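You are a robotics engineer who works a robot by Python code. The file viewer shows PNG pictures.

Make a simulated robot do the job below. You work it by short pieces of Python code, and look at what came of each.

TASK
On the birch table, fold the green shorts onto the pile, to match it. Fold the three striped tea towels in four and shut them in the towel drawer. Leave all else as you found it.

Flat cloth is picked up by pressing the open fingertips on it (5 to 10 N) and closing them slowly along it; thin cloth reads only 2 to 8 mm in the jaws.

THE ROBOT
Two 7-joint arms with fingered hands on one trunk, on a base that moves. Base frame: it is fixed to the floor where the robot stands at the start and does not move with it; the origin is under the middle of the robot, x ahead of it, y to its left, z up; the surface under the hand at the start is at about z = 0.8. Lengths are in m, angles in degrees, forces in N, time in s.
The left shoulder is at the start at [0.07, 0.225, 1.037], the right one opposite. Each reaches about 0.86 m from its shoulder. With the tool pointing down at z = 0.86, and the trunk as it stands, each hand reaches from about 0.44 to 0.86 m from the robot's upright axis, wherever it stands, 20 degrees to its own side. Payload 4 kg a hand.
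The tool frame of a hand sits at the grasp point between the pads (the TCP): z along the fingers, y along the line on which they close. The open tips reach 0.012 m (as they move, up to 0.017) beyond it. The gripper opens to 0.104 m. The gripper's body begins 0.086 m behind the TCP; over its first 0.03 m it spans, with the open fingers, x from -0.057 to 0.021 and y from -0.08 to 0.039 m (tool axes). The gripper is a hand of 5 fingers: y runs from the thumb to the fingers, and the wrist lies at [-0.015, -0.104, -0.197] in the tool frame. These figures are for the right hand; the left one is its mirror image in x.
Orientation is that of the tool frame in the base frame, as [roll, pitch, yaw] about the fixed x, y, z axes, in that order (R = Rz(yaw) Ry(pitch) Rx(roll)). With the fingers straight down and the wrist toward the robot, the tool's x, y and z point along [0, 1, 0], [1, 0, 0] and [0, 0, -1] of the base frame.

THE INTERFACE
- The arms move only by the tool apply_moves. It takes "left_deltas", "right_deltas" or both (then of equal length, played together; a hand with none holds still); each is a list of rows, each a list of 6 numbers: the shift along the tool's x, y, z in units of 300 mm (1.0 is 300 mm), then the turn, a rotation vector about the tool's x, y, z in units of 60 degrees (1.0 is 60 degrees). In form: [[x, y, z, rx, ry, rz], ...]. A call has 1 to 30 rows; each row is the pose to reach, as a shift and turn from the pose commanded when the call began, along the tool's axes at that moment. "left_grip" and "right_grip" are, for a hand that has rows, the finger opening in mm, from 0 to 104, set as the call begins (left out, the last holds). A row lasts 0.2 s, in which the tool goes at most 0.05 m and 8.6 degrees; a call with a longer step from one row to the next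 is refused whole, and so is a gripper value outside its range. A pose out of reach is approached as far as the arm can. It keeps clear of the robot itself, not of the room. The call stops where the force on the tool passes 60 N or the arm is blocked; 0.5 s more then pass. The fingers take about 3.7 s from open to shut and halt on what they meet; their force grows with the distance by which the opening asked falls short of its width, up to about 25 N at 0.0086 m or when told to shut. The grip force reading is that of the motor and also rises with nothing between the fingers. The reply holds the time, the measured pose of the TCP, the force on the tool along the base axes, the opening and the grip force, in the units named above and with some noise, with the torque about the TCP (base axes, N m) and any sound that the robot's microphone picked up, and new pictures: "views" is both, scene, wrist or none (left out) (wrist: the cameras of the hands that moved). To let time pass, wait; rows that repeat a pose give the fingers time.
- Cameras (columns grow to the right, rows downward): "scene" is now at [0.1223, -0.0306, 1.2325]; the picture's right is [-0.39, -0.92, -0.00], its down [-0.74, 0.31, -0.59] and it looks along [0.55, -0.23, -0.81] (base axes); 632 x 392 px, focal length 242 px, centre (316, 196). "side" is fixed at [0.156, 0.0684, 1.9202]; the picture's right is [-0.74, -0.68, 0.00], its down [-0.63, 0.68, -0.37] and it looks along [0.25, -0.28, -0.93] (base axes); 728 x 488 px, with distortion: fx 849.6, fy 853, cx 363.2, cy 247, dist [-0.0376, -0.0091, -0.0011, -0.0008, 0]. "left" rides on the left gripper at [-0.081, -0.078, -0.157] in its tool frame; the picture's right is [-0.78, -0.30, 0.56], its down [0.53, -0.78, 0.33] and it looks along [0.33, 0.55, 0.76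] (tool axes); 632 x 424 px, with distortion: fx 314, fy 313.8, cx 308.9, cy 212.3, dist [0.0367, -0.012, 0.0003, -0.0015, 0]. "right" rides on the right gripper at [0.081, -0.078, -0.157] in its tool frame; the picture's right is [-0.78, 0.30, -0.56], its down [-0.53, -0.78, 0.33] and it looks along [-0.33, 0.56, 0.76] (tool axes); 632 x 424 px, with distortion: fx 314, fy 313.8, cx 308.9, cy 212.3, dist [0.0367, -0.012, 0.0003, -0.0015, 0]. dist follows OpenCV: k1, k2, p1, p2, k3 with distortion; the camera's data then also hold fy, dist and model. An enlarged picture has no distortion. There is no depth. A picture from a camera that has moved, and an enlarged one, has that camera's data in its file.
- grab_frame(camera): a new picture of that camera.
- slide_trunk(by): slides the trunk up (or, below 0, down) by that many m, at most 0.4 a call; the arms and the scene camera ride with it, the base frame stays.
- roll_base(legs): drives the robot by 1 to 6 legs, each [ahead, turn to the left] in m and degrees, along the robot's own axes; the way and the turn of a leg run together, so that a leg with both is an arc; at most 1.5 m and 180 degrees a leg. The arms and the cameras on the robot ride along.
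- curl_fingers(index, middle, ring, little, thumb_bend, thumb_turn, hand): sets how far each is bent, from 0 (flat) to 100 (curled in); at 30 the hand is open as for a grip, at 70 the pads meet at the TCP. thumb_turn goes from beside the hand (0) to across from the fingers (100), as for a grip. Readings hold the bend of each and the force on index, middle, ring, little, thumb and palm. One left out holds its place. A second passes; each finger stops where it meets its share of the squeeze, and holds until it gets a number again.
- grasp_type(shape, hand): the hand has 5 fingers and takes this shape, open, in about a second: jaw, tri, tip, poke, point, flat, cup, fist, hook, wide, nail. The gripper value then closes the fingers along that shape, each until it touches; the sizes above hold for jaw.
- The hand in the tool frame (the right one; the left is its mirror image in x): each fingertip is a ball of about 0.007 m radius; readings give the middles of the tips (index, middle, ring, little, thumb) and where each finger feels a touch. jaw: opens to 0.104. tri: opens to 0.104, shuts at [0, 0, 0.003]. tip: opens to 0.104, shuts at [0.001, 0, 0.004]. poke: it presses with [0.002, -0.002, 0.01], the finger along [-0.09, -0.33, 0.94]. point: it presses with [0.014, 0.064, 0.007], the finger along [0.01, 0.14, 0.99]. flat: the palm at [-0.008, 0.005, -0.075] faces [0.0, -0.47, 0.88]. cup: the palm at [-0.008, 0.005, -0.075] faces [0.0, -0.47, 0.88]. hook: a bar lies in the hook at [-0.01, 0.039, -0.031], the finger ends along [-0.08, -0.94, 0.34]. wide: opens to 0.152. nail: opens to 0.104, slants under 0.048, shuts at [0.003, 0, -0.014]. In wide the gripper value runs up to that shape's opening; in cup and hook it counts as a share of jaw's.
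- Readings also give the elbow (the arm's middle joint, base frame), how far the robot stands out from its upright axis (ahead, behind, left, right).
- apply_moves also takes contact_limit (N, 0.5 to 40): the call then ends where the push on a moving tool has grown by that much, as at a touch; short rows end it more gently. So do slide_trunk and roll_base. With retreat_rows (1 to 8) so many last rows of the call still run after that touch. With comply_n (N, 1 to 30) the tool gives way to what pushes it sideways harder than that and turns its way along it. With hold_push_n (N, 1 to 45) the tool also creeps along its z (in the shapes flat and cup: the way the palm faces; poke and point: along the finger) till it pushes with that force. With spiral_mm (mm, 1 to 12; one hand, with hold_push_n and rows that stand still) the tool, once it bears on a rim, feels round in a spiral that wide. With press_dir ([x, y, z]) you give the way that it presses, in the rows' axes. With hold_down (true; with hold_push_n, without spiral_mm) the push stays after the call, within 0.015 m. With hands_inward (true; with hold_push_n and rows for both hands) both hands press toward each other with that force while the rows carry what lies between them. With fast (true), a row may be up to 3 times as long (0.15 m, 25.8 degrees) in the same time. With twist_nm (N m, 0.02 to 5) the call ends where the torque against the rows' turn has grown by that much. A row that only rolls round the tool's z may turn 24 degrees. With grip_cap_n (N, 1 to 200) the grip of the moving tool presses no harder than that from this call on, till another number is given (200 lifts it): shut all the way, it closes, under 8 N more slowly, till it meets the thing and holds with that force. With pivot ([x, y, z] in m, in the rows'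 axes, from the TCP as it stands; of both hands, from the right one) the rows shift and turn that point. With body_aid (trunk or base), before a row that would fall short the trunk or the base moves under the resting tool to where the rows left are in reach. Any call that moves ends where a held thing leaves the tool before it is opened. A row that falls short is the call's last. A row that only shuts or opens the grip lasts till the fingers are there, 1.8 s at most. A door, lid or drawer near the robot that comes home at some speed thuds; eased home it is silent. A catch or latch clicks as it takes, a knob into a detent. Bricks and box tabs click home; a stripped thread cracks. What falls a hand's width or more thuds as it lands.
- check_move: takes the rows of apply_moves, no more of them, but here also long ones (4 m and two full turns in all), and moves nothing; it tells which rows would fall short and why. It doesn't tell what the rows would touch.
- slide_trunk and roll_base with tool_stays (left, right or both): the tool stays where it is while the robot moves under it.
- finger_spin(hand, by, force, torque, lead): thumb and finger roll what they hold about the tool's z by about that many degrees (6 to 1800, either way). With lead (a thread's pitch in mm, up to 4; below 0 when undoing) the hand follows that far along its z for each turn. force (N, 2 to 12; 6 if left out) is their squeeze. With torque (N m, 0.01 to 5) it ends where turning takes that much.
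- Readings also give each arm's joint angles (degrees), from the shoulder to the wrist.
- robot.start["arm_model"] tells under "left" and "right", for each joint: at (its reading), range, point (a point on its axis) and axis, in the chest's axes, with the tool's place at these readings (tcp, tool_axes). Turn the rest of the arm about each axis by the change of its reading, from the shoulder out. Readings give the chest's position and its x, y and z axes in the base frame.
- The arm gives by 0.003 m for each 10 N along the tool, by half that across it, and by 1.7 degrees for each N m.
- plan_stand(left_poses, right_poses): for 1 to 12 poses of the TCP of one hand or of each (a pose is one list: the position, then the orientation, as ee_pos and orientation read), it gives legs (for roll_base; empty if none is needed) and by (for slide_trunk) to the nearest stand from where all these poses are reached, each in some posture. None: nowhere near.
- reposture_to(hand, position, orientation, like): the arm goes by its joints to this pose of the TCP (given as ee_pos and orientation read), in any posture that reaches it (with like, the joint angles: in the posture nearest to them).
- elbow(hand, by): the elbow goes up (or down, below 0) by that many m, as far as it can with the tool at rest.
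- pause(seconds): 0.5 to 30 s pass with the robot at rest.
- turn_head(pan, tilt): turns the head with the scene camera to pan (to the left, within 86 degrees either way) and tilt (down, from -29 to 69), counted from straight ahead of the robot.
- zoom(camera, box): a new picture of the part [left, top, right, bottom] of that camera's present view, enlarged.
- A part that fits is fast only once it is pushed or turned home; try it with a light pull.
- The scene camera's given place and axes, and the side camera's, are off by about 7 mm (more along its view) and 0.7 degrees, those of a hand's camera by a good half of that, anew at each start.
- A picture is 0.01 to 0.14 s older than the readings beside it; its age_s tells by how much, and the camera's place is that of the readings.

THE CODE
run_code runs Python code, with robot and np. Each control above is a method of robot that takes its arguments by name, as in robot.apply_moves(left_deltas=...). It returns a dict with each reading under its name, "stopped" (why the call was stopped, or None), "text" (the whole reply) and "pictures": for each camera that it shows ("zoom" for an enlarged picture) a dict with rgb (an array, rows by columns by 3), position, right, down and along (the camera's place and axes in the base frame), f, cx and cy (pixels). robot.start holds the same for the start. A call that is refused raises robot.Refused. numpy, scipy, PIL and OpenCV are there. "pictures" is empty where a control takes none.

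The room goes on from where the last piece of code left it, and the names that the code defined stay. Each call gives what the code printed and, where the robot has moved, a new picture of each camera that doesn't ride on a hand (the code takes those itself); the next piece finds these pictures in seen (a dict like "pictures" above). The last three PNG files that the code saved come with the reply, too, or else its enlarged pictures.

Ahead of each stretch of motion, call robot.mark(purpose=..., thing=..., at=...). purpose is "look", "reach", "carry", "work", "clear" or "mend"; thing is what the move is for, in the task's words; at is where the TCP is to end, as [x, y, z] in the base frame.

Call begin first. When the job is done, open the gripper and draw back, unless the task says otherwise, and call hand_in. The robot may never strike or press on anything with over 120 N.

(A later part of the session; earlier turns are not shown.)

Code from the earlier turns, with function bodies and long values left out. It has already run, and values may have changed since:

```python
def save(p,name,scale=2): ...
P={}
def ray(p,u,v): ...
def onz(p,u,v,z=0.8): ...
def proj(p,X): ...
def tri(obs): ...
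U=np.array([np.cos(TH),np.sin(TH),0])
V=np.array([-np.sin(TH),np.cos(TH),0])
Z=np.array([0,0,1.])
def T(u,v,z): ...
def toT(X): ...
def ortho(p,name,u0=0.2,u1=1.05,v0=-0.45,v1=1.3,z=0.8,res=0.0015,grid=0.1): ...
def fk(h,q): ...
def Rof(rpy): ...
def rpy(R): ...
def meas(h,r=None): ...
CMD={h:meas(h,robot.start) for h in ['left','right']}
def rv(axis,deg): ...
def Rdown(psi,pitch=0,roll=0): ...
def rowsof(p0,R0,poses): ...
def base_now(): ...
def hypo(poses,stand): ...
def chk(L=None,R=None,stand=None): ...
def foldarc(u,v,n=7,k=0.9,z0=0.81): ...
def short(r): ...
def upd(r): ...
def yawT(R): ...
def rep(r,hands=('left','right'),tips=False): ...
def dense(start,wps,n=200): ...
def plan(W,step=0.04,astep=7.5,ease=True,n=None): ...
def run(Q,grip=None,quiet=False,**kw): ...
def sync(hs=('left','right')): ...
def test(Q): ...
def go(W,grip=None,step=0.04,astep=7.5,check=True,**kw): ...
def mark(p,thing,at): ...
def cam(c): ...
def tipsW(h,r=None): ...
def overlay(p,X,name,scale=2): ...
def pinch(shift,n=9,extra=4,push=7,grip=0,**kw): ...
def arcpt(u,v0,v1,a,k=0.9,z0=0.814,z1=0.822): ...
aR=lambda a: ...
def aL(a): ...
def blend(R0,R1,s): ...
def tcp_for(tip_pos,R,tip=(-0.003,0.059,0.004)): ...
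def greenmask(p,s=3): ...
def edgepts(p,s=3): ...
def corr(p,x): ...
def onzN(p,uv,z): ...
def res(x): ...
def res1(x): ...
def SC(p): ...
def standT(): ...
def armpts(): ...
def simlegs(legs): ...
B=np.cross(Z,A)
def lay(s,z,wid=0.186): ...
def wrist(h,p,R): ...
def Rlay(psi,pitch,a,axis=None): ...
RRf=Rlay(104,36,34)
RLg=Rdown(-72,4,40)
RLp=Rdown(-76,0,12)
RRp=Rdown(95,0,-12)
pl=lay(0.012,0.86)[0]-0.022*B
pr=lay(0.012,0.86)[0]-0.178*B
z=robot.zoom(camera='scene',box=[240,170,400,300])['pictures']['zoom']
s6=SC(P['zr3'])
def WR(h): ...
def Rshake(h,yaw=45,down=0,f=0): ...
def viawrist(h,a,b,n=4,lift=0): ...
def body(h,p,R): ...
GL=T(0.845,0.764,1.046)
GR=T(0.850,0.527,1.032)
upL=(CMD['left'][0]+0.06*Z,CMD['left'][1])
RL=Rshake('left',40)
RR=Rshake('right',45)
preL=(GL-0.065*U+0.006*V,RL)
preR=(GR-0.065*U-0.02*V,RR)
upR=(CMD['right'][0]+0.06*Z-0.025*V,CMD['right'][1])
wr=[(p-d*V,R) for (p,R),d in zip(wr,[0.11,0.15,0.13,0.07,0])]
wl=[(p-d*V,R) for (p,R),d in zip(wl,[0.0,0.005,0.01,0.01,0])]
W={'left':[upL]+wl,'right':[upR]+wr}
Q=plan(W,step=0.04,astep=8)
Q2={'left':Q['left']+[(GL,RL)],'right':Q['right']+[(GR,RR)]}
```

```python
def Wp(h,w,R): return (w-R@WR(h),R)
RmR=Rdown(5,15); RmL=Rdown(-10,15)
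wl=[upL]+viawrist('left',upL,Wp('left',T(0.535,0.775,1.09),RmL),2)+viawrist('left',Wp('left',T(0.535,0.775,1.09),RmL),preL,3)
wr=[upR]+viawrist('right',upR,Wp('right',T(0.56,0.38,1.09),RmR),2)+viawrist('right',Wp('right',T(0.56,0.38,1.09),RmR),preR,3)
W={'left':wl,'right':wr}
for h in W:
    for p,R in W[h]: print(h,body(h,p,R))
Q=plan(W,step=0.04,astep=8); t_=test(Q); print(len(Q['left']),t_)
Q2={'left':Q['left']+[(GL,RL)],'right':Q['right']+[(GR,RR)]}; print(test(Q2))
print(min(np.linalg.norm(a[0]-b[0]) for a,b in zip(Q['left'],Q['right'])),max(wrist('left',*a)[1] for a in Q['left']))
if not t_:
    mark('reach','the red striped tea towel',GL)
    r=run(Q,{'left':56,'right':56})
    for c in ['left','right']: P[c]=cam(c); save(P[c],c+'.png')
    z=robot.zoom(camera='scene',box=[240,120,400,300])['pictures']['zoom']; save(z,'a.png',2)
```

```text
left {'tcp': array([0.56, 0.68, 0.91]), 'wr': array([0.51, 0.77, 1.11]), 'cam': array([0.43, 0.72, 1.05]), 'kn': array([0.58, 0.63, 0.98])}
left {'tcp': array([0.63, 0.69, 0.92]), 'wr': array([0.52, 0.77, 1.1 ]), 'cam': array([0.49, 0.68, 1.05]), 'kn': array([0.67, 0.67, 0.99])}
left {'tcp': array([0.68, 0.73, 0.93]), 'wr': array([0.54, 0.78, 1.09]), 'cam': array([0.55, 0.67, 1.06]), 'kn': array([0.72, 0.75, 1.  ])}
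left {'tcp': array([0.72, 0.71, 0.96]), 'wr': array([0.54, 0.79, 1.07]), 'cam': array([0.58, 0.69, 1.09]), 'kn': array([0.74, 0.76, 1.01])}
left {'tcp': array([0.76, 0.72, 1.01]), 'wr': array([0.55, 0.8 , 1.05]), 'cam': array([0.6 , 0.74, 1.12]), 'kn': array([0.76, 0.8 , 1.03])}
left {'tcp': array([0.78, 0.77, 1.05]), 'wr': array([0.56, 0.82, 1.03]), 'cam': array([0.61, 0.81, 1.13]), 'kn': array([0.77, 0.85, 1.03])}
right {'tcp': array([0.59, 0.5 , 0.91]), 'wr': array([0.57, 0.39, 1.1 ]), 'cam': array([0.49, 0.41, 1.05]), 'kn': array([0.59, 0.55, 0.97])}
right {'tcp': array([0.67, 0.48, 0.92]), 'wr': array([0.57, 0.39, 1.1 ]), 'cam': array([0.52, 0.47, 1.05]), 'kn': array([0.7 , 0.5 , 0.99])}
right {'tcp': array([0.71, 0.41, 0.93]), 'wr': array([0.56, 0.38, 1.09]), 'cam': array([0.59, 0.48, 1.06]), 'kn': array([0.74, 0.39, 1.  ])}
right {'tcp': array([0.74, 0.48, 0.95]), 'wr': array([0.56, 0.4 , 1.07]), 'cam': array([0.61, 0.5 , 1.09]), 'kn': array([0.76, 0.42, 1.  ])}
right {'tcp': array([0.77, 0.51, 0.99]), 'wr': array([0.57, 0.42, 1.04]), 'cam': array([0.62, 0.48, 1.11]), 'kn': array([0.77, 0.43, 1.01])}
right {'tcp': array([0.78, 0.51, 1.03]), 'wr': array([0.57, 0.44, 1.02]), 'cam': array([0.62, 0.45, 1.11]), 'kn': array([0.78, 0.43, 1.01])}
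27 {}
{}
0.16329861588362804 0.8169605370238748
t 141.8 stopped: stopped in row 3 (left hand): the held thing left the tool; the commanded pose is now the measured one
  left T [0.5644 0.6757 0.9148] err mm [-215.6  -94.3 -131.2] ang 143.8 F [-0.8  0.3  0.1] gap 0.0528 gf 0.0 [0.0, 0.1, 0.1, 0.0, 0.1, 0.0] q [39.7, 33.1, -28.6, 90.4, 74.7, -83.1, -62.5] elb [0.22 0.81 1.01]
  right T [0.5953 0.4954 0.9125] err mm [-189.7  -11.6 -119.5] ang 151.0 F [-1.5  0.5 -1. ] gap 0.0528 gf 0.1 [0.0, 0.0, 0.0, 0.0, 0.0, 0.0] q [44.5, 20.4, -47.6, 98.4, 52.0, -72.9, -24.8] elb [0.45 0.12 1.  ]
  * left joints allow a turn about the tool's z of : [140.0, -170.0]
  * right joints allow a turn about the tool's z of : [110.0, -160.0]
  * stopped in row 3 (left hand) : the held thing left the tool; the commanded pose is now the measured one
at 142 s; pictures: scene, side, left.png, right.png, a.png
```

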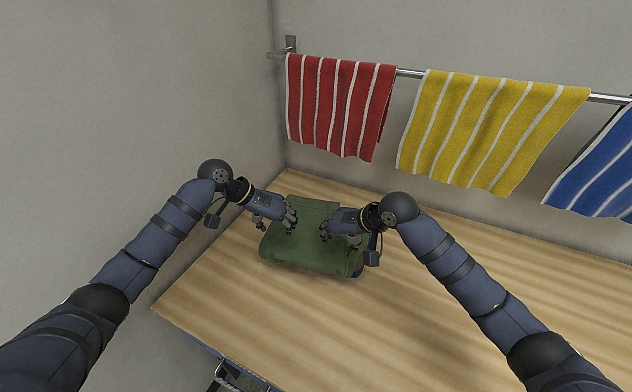

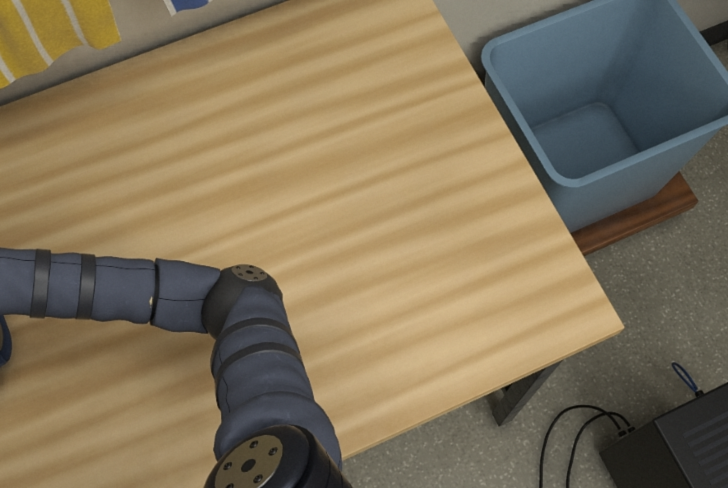

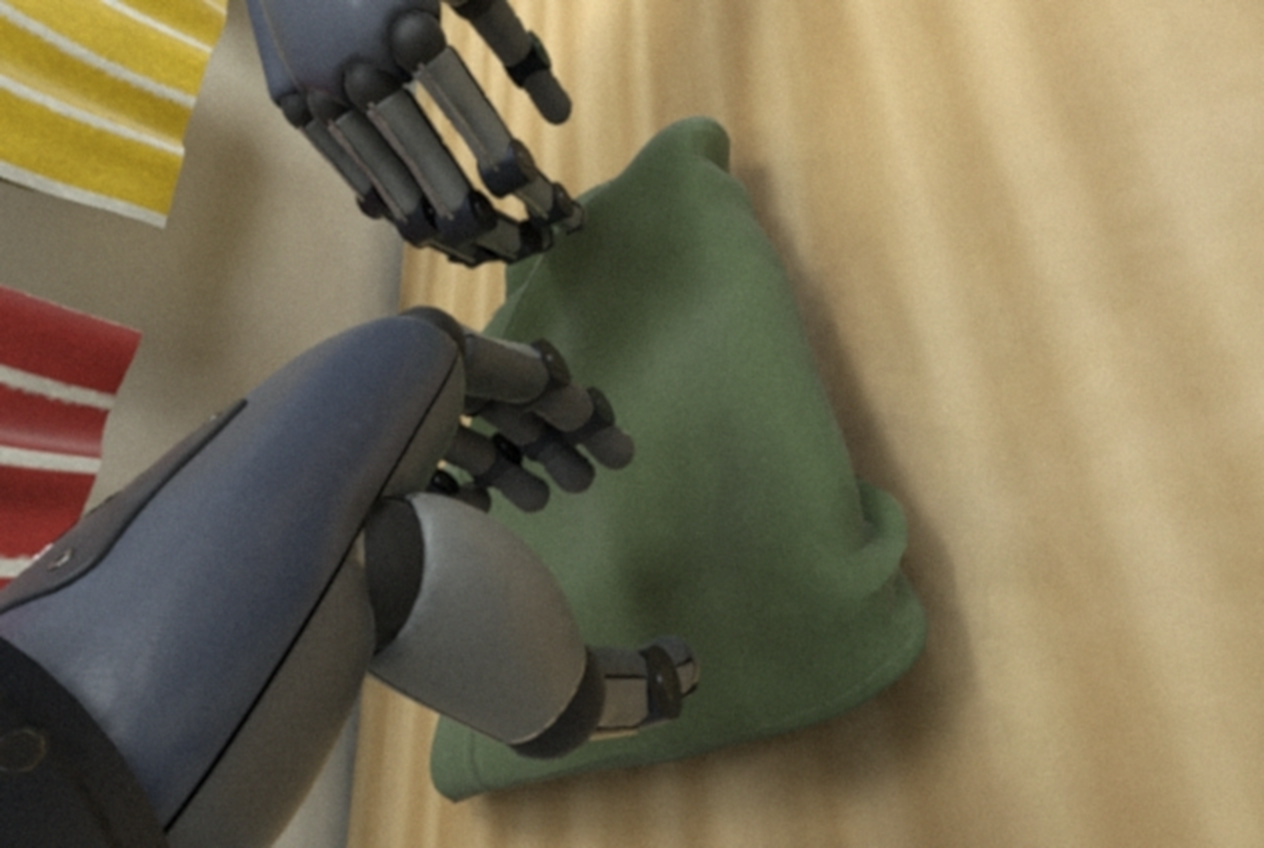

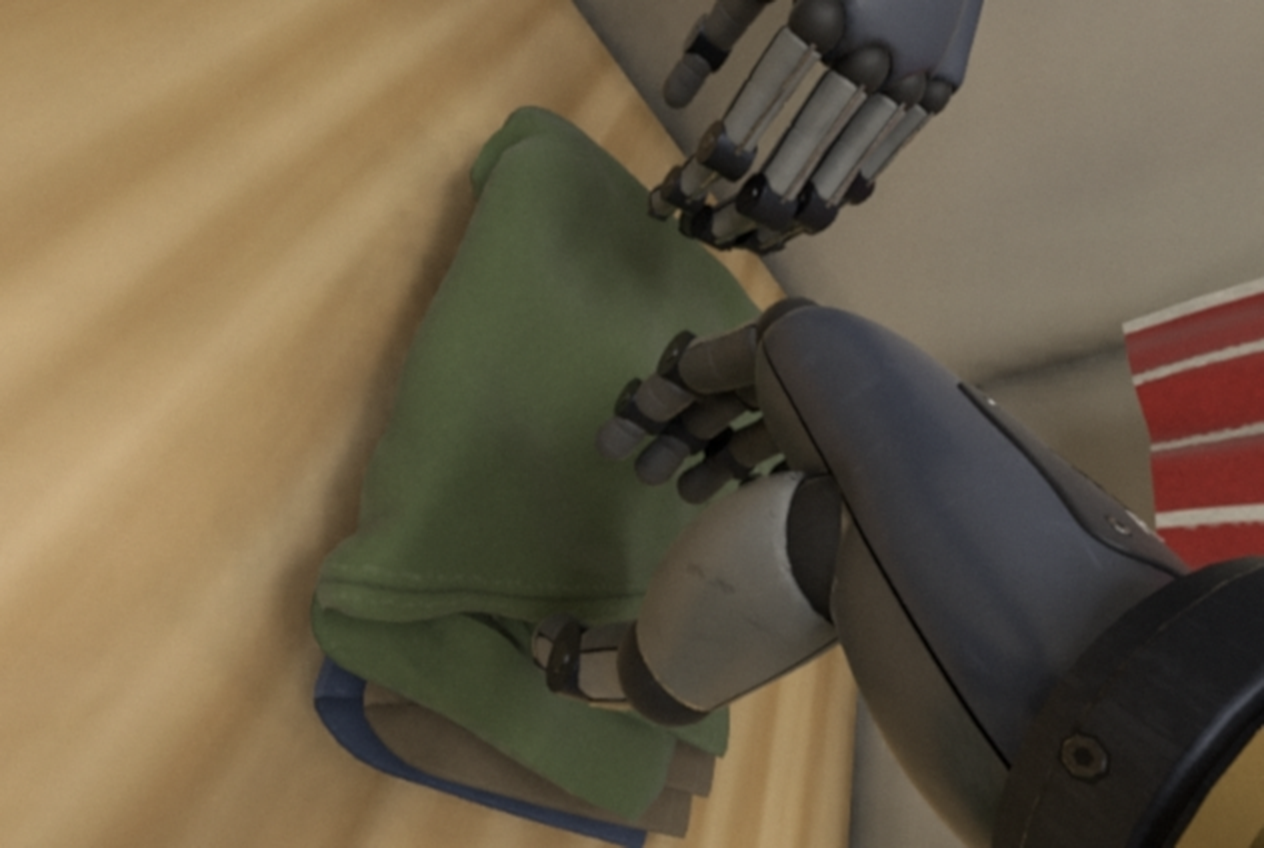

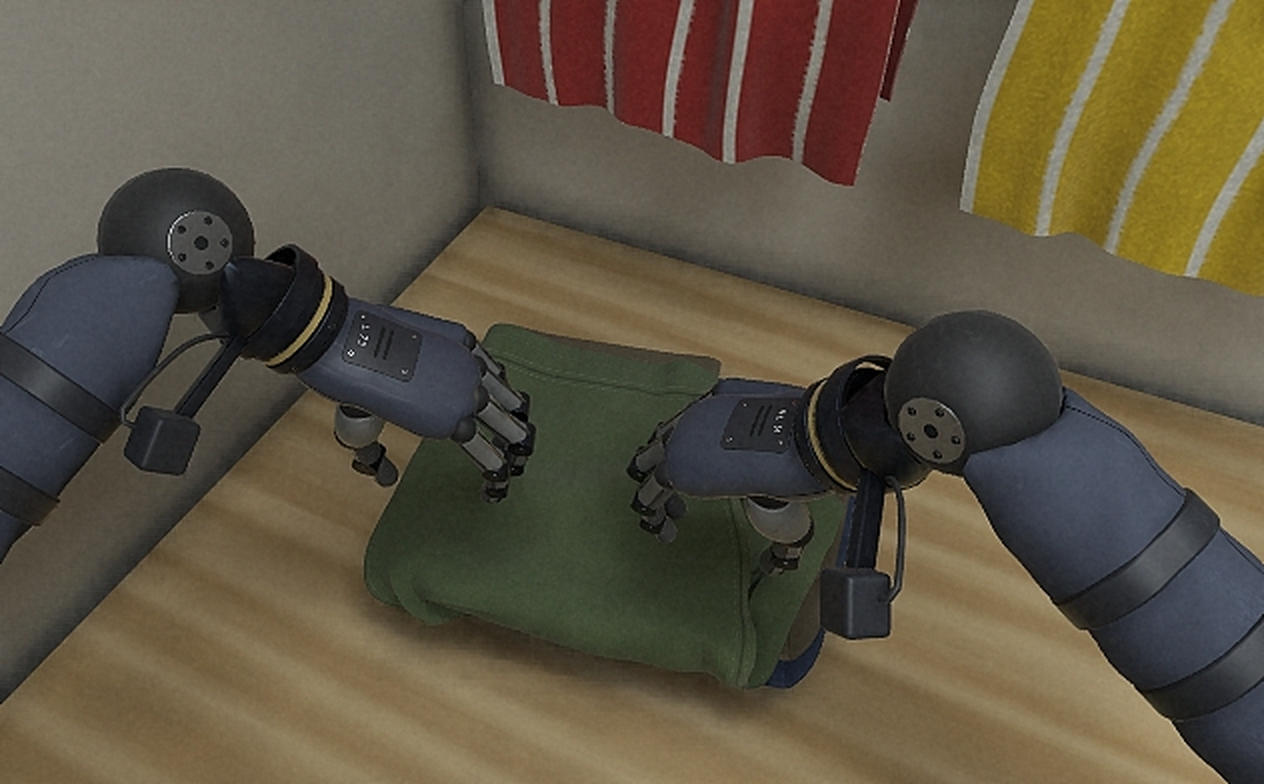

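```python
W={'left':wl[1:],'right':wr[1:]}
r=go(W,step=0.04,astep=8)
for c in ['left','right']: P[c]=cam(c); save(P[c],c+'.png')
z=robot.zoom(camera='scene',box=[240,100,400,280])['pictures']['zoom']; save(z,'a.png',2)
```

```text
t 147.3 stopped: None
  left T [0.78   0.7707 1.0458] err mm [-0.   0.7 -0.2] ang 0.1 F [-1.4  2.7 -1.8] gap 0.055 gf 0.1 [0.0, 0.0, 0.1, 0.1, 0.0, 0.1] q [40.3, 12.8, -4.2, 62.6, 73.4, -24.6, 31.8] elb [0.27 0.72 0.98]
  right T [0.785  0.5076 1.0311] err mm [-0.   0.6 -0.9] ang 0.1 F [-0.7  1.   1.5] gap 0.0541 gf 0.1 [0.1, 0.1, 0.0, 0.1, 0.1, 0.0] q [31.9, 1.7, -34.8, 81.8, -53.4, -46.2, 156.2] elb [0.38 0.21 0.94]
  * left joints allow a turn about the tool's z of : [0.0, 0.0]
  * right joints allow a turn about the tool's z of : [100.0, -350.0]
at 147 s; pictures: scene, side, left.png, right.png, a.png
```

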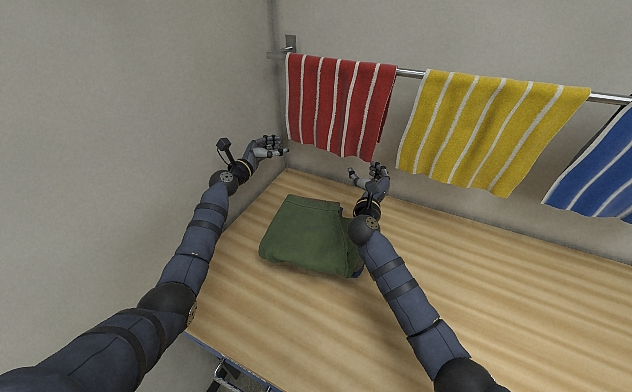

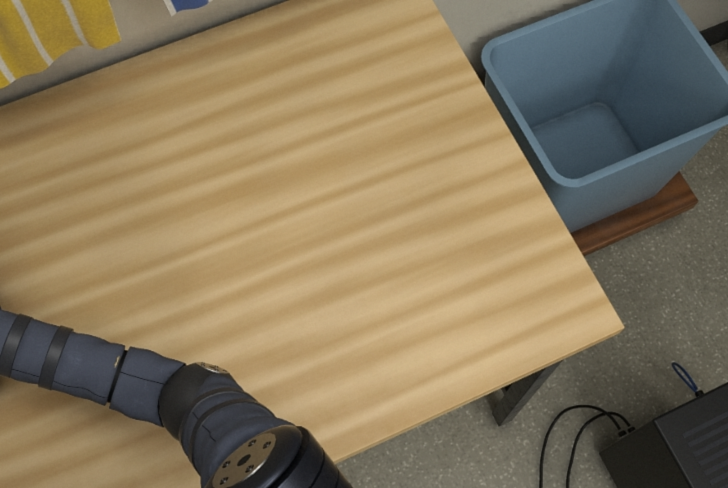

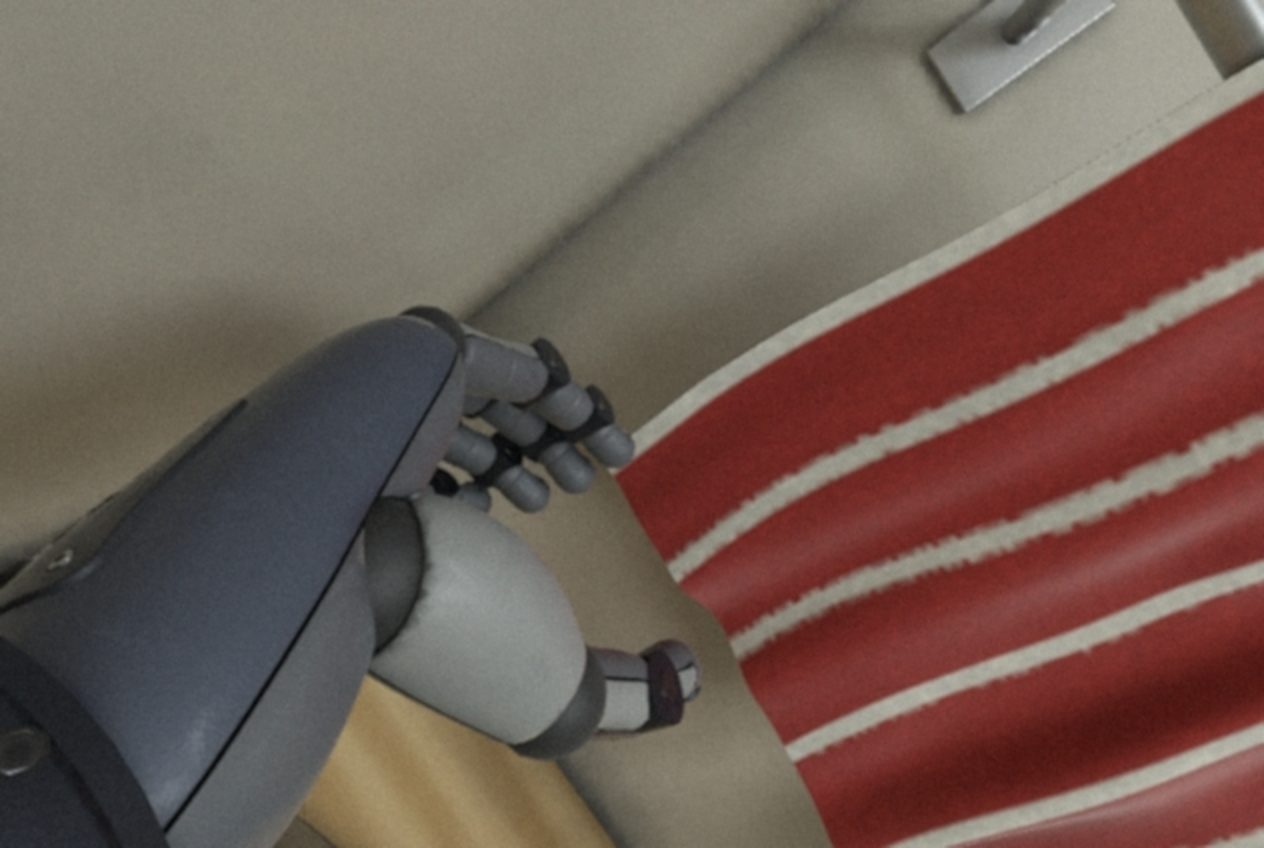

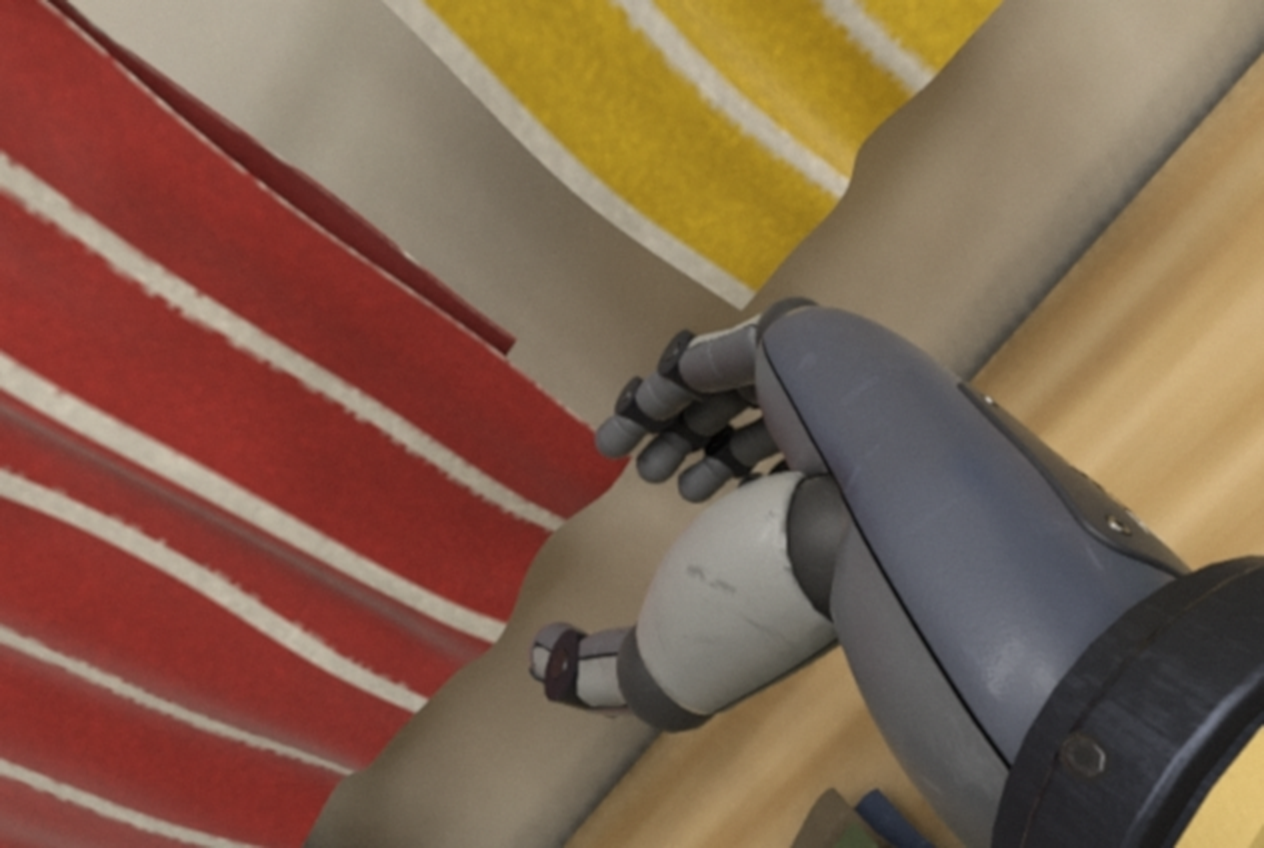

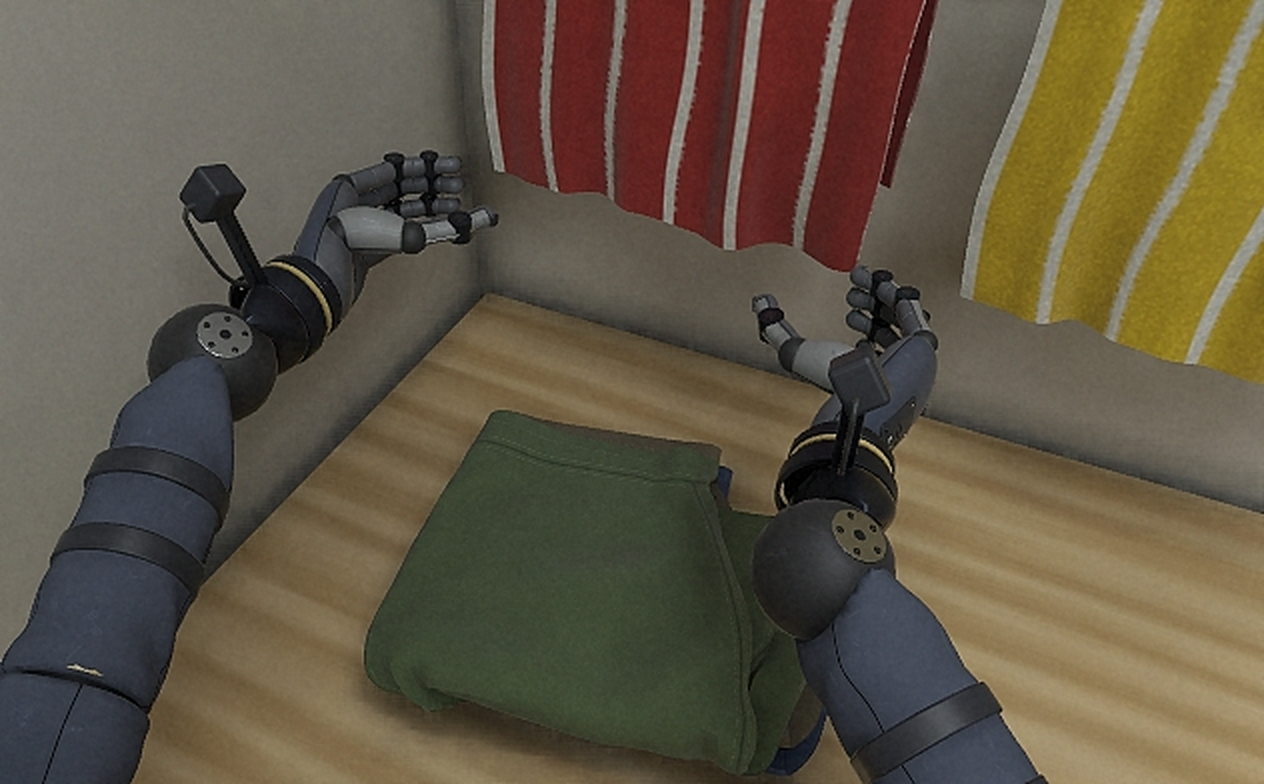

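```python
zs=SC(z); l,rr=P['left'],P['right']; P['l8'],P['r8'],P['z8']=l,rr,zs
s2=SC(P['s2'])
for k,o in {'redBL':[(zs,494/2,170/2),(l,609/2,472/2),(P['zl3'],551/2,761/2),(s2,62,222)],'redBL2':[(l,609/2,472/2),(P['left0'],21,32),(s2,62,222)],'stripeL':[(zs,553/2,192/2),(l,674/2,579/2),(s2,78,223)],
 'redBR':[(zs,852/2,271/2),(rr,628/2,462/2),(s2,158,228),(SC(P['s0']),126,17)],'stripeR':[(zs,799/2,247/2),(rr,558/2,526/2),(s2,143,226)],'back':[(zs,891/2,187/2),(rr,515/2,343/2),(s2,160.5,205.5)],'yelBL':[(zs,961/2,295/2),(rr,742/2,308/2),(P['zl3'],567/2,120/2),(s2,181,227)]}.items():
    X,e=tri(o); print(k,toT(X),np.round(e,3))
```

```text
redBL [0.8421 0.7864 1.0264] [0.003 0.004 0.003 0.002]
redBL2 [0.8498 0.783  1.025 ] [0.001 0.007 0.008]
stripeL [0.8366 0.7335 1.0254] [0.001 0.002 0.001]
redBR [0.8496 0.5008 1.0112] [0.003 0.006 0.005 0.   ]
stripeR [0.8462 0.5404 1.0202] [0.003 0.007 0.007]
back [0.8542 0.4868 1.0791] [0.003 0.003 0.002]
yelBL [0.8477 0.4258 1.0136] [0.002 0.007 0.004 0.004]
at 147 s; pictures: none, as the robot has not moved
```

```python
GL=T(0.843,0.761,1.047); GR=T(0.851,0.526,1.036)
W={'left':[(GL-0.02*U+0.016*V,RL),(GL+0.013*V,RL),(GL,RL)],'right':[(GR-0.02*U-0.017*V,RR),(GR-0.013*V,RR),(GR,RR)]}
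r=go(W,step=0.014)
for c in ['left','right']: P[c]=cam(c); save(P[c],c+'.png')
z=robot.zoom(camera='scene',box=[250,100,410,200])['pictures']['zoom']; save(z,'a.png',2)
```

```text
t 149.3 stopped: None
  left T [0.8434 0.7613 1.047 ] err mm [0.4 0.3 0. ] ang 0.1 F [ 0.8  4.  -2.3] gap 0.055 gf 0.0 [0.1, 0.1, 0.0, 0.1, 0.1, 0.0] q [54.5, 5.9, 0.4, 37.6, 88.0, -24.0, 5.6] elb [0.34 0.7  1.04]
  right T [0.8515 0.5265 1.036 ] err mm [0.5 0.5 0. ] ang 0.1 F [-1.5  1.1  2.1] gap 0.0541 gf 0.0 [0.1, 0.1, 0.1, 0.1, 0.1, 0.0] q [43.5, -1.2, -35.1, 62.3, -55.8, -40.5, 165.1] elb [0.42 0.24 0.99]
  * left joints allow a turn about the tool's z of : [0.0, 0.0]
  * right joints allow a turn about the tool's z of : [190.0, -10.0]
at 150 s; pictures: scene, side, left.png, right.png, a.png
```

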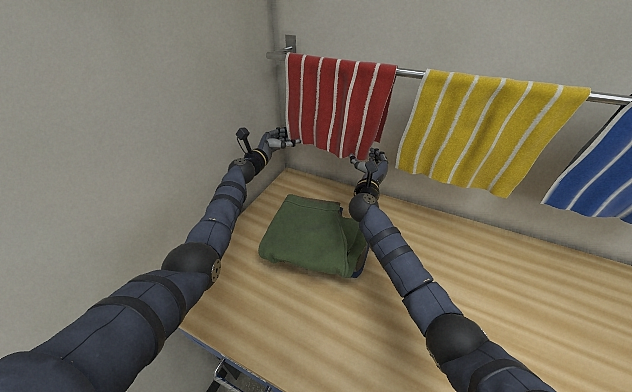

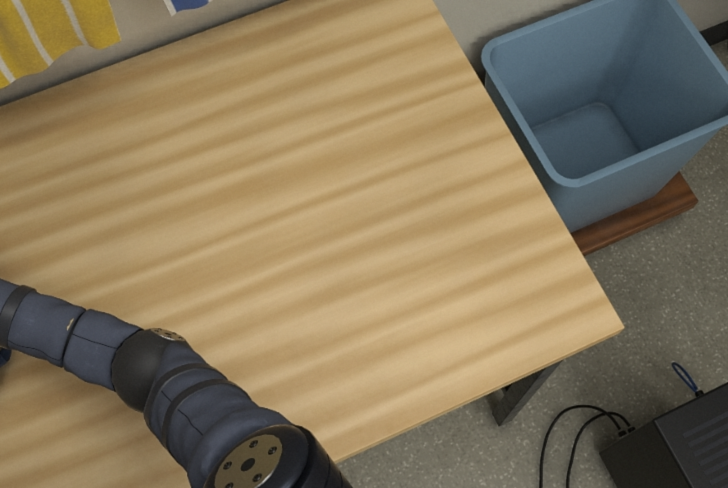

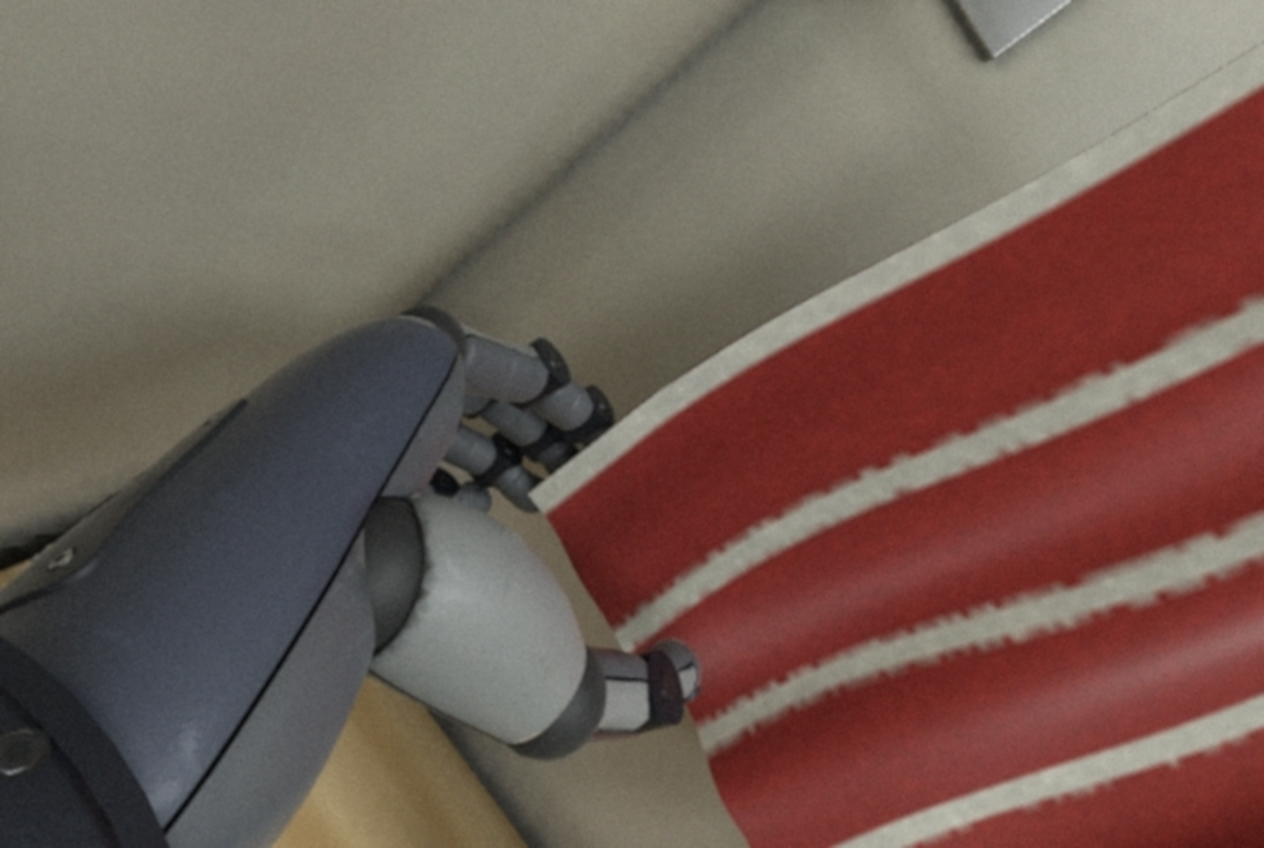

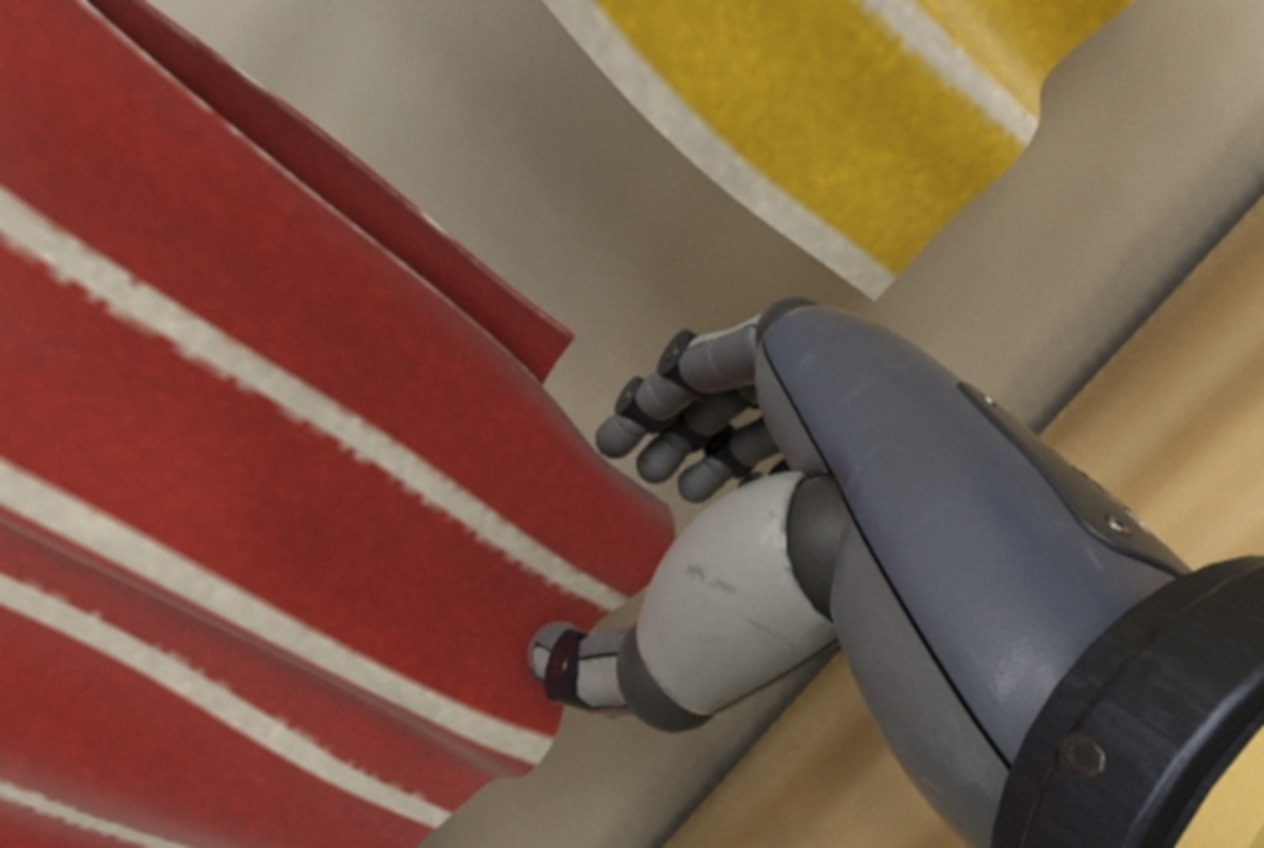

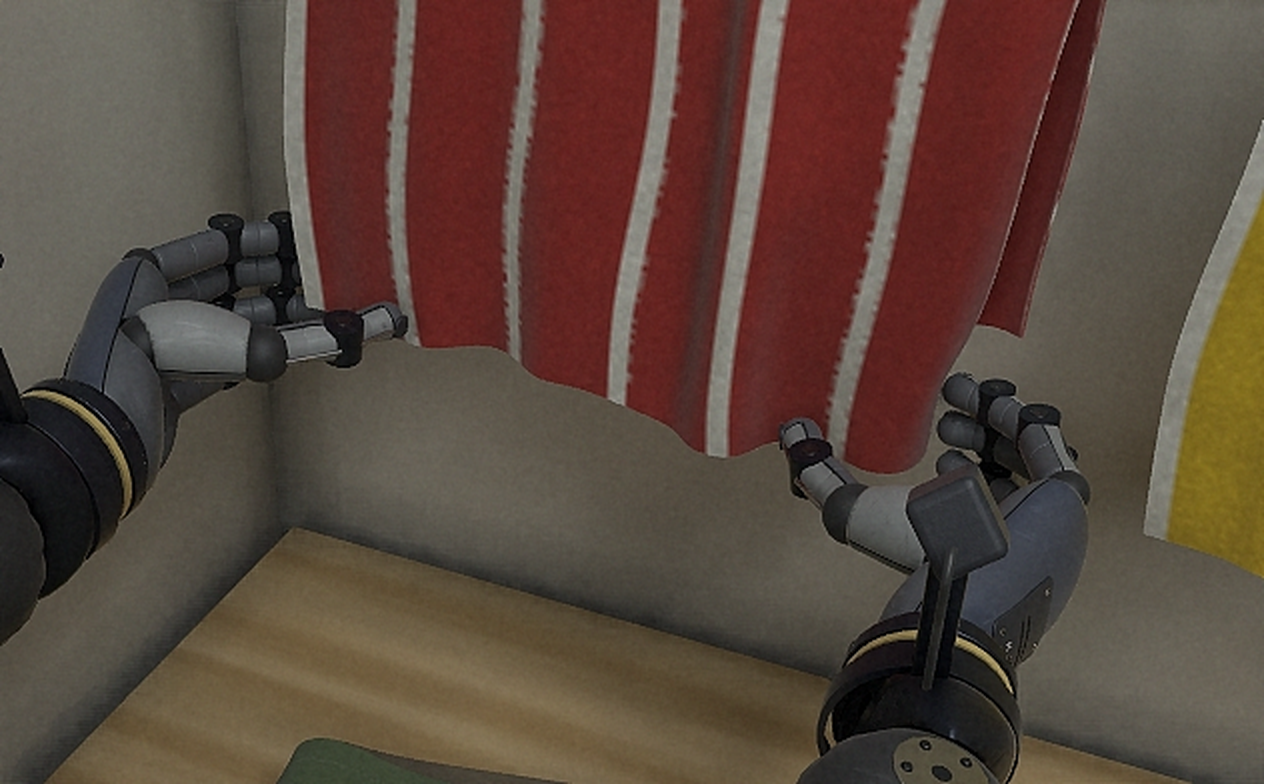

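```python
P['z9']=SC(z); P['r9']=P['right']
z=robot.zoom(camera='right',box=[240,170,380,330])['pictures']['zoom']; save(z,'a.png',1.5)
z2=robot.zoom(camera='scene',box=[345,135,395,175])['pictures']['zoom']; save(z2,'b.png',1.5)
print([toT(t) for t in tipsW('right')])
```

```text
[array([0.879 , 0.5042, 1.0419]), array([0.8789, 0.5057, 1.0249]), array([0.876 , 0.5018, 1.009 ]), array([0.8693, 0.493 , 0.9925]), array([0.8282, 0.5537, 1.0361])]
at 150 s; pictures: a.png, b.png
```

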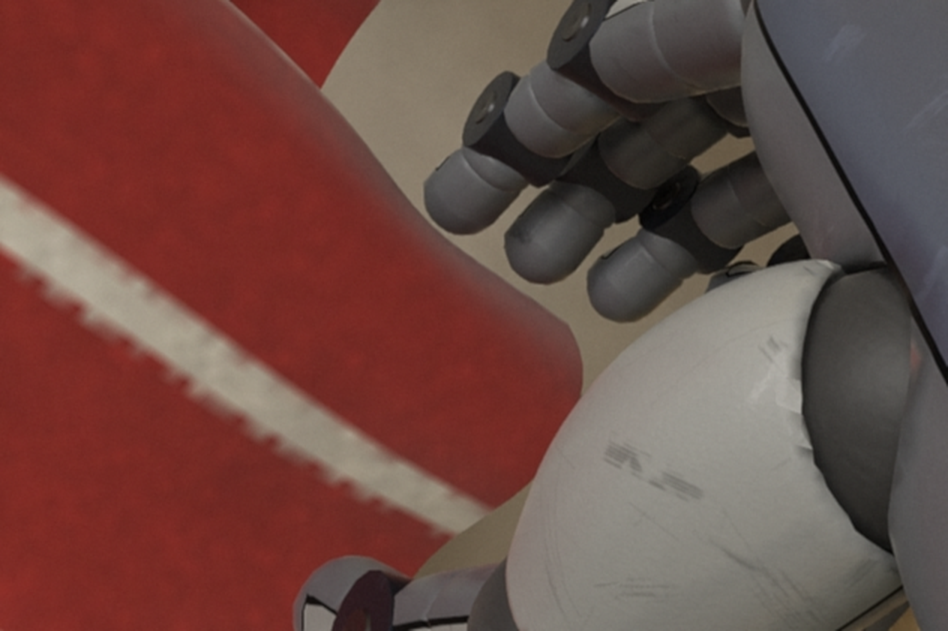

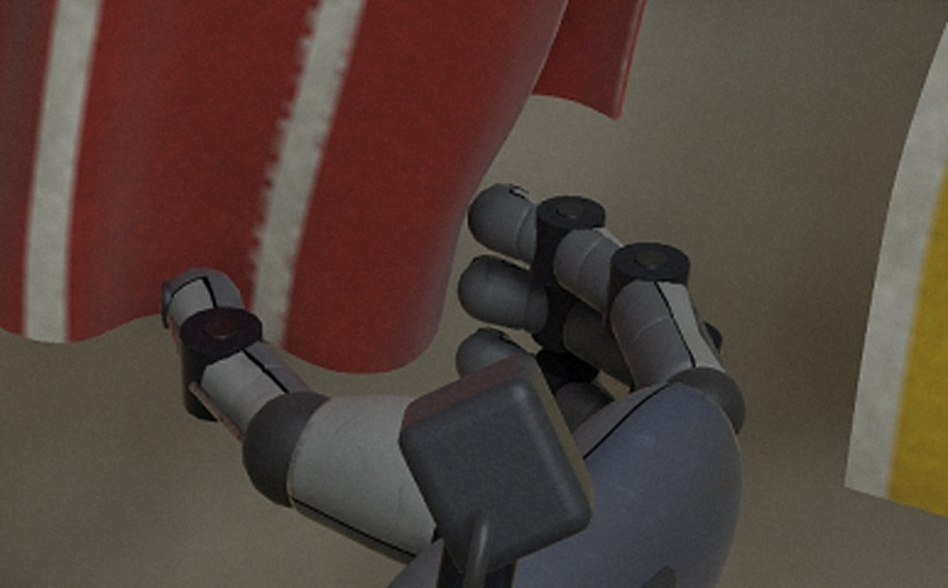

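```python
W={'right':[(T(0.856,0.510,1.036),RR),(T(0.872,0.512,1.036),RR),(T(0.873,0.528,1.036),RR),(T(0.864,0.536,1.036),RR)]}
mark('reach','the red striped tea towel',W['right'][-1][0])
r=go(W,step=0.008)
z=robot.zoom(camera='right',box=[220,150,400,350])['pictures']['zoom']; save(z,'a.png',1.5)
z2=robot.zoom(camera='scene',box=[335,125,400,175])['pictures']['zoom']; save(z2,'b.png',1.5)
```

```text
t 152.2 stopped: None
  right T [0.8645 0.5365 1.036 ] err mm [0.5 0.5 0. ] ang 0.1 F [-0.3  1.1  1.7] gap 0.0541 gf 0.0 [0.0, 0.1, 0.1, 0.0, 0.1, 0.1] q [47.7, -1.5, -38.8, 55.8, -56.0, -40.6, 170.5] elb [0.44 0.24 1.  ]
  * right joints allow a turn about the tool's z of : [170.0, -10.0]
at 152 s; pictures: scene, side, a.png, b.png
```

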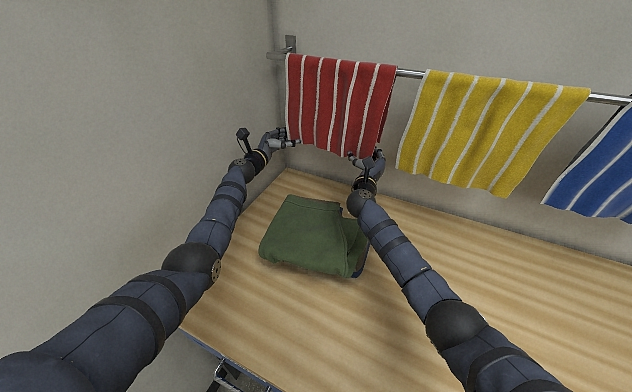

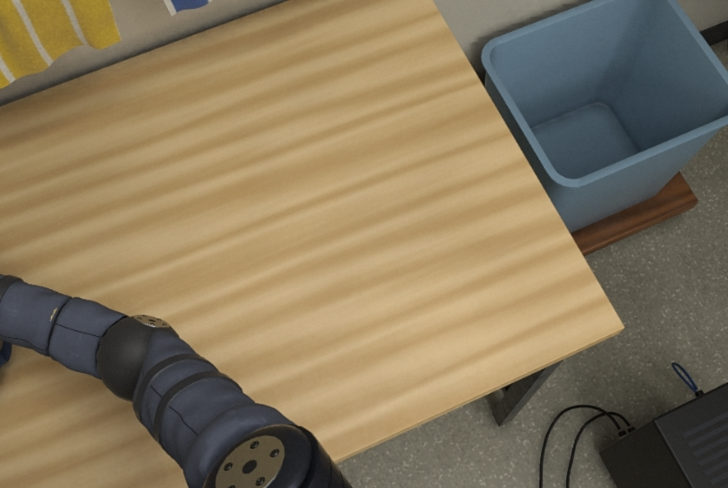

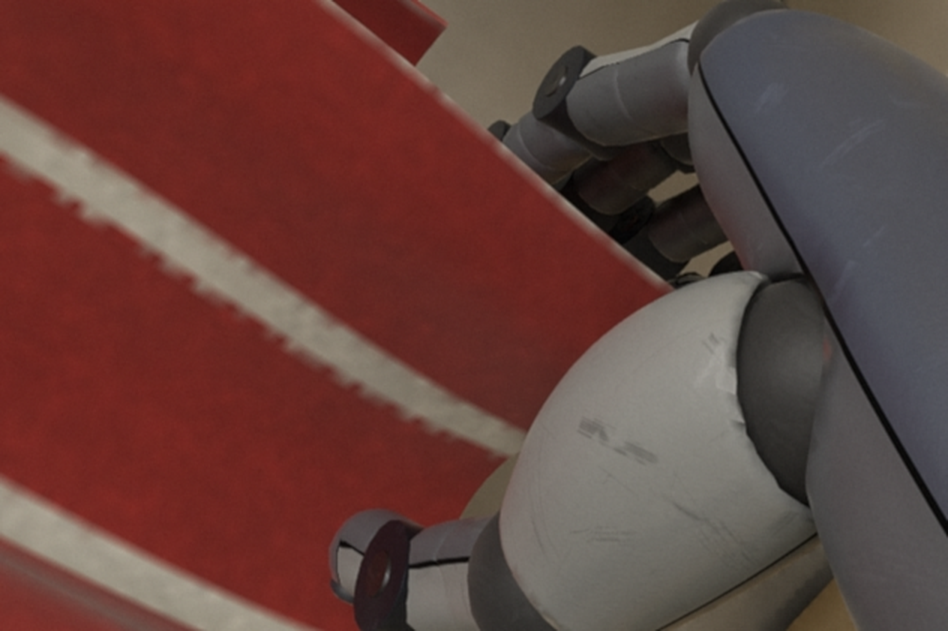

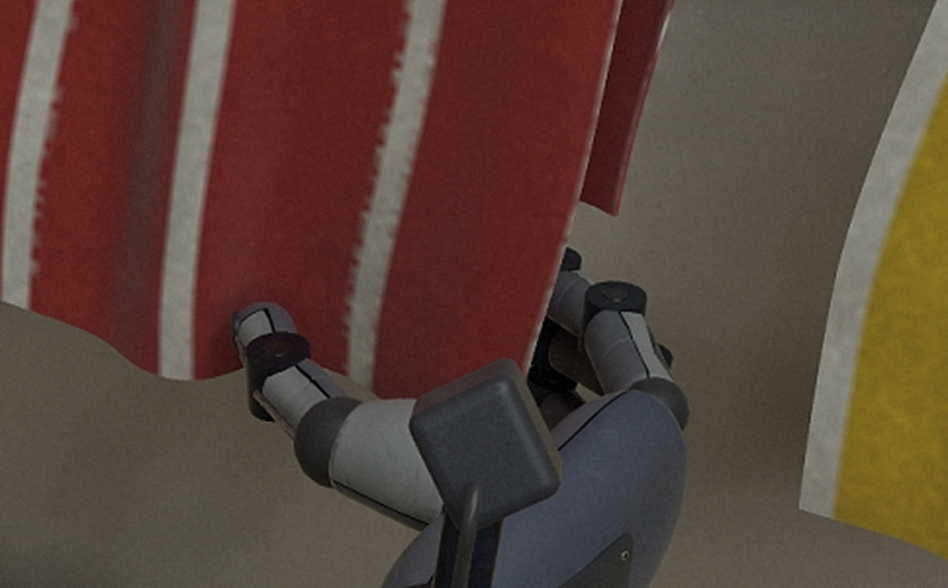

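```python
def closeat(tg,n=10,extra=3,grip=0):
    Q={h:[(CMD[h][0]+(tg[h]-CMD[h][0])*min(1,(i+1)/n),CMD[h][1]) for i in range(n+extra)] for h in tg}
    return run(Q,{h:grip for h in tg})
r=closeat({'left':GL,'right':T(0.851,0.525,1.036)})
print(r['left_fingertips'],r['right_fingertips'])
for c in ['left','right']: P[c]=cam(c); save(P[c],c+'.png')
z=robot.zoom(camera='scene',box=[250,100,410,200])['pictures']['zoom']; save(z,'a.png',2)
```

```text
t 155.3 stopped: None
  left T [0.843  0.7616 1.0471] err mm [0.  0.6 0.1] ang 0.1 F [ 0.8  3.6 -1.7] gap 0.0 gf 24.5 [0.0, 0.0, 0.0, 0.0, 0.0, 0.0] q [54.5, 5.9, 0.6, 37.5, 88.2, -24.1, 5.2] elb [0.34 0.7  1.04]
  right T [0.8512 0.525  1.036 ] err mm [ 0.2 -0.   0. ] ang 0.1 F [-0.6  1.2  1.2] gap 0.0 gf 25.1 [0.1, 0.1, 0.1, 0.0, 0.0, 0.0] q [44.5, 0.6, -38.3, 62.5, -53.8, -42.0, 166.7] elb [0.43 0.23 0.99]
  * left_mean force : [2.05, 3.0, -1.94]
  * right_mean force : [-0.06, 1.28, 1.34]
  * left joints allow a turn about the tool's z of : [0.0, 0.0]
  * right joints allow a turn about the tool's z of : [190.0, -10.0]
[[-0.0064, 0.004, 0.0052], [0.0107, -0.0005, 0.0029], [0.0283, 0.0005, 0.0], [0.042, 0.002, -0.0117], [-0.001, -0.0056, 0.0022]] [[0.0073, 0.0034, 0.0035], [-0.0121, 0.0005, 0.0038], [-0.0269, 0.0001, 0.0001], [-0.0426, 0.002, -0.012], [-0.0001, -0.0058, 0.0028]]
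at 156 s; pictures: scene, side, left.png, right.png, a.png
```

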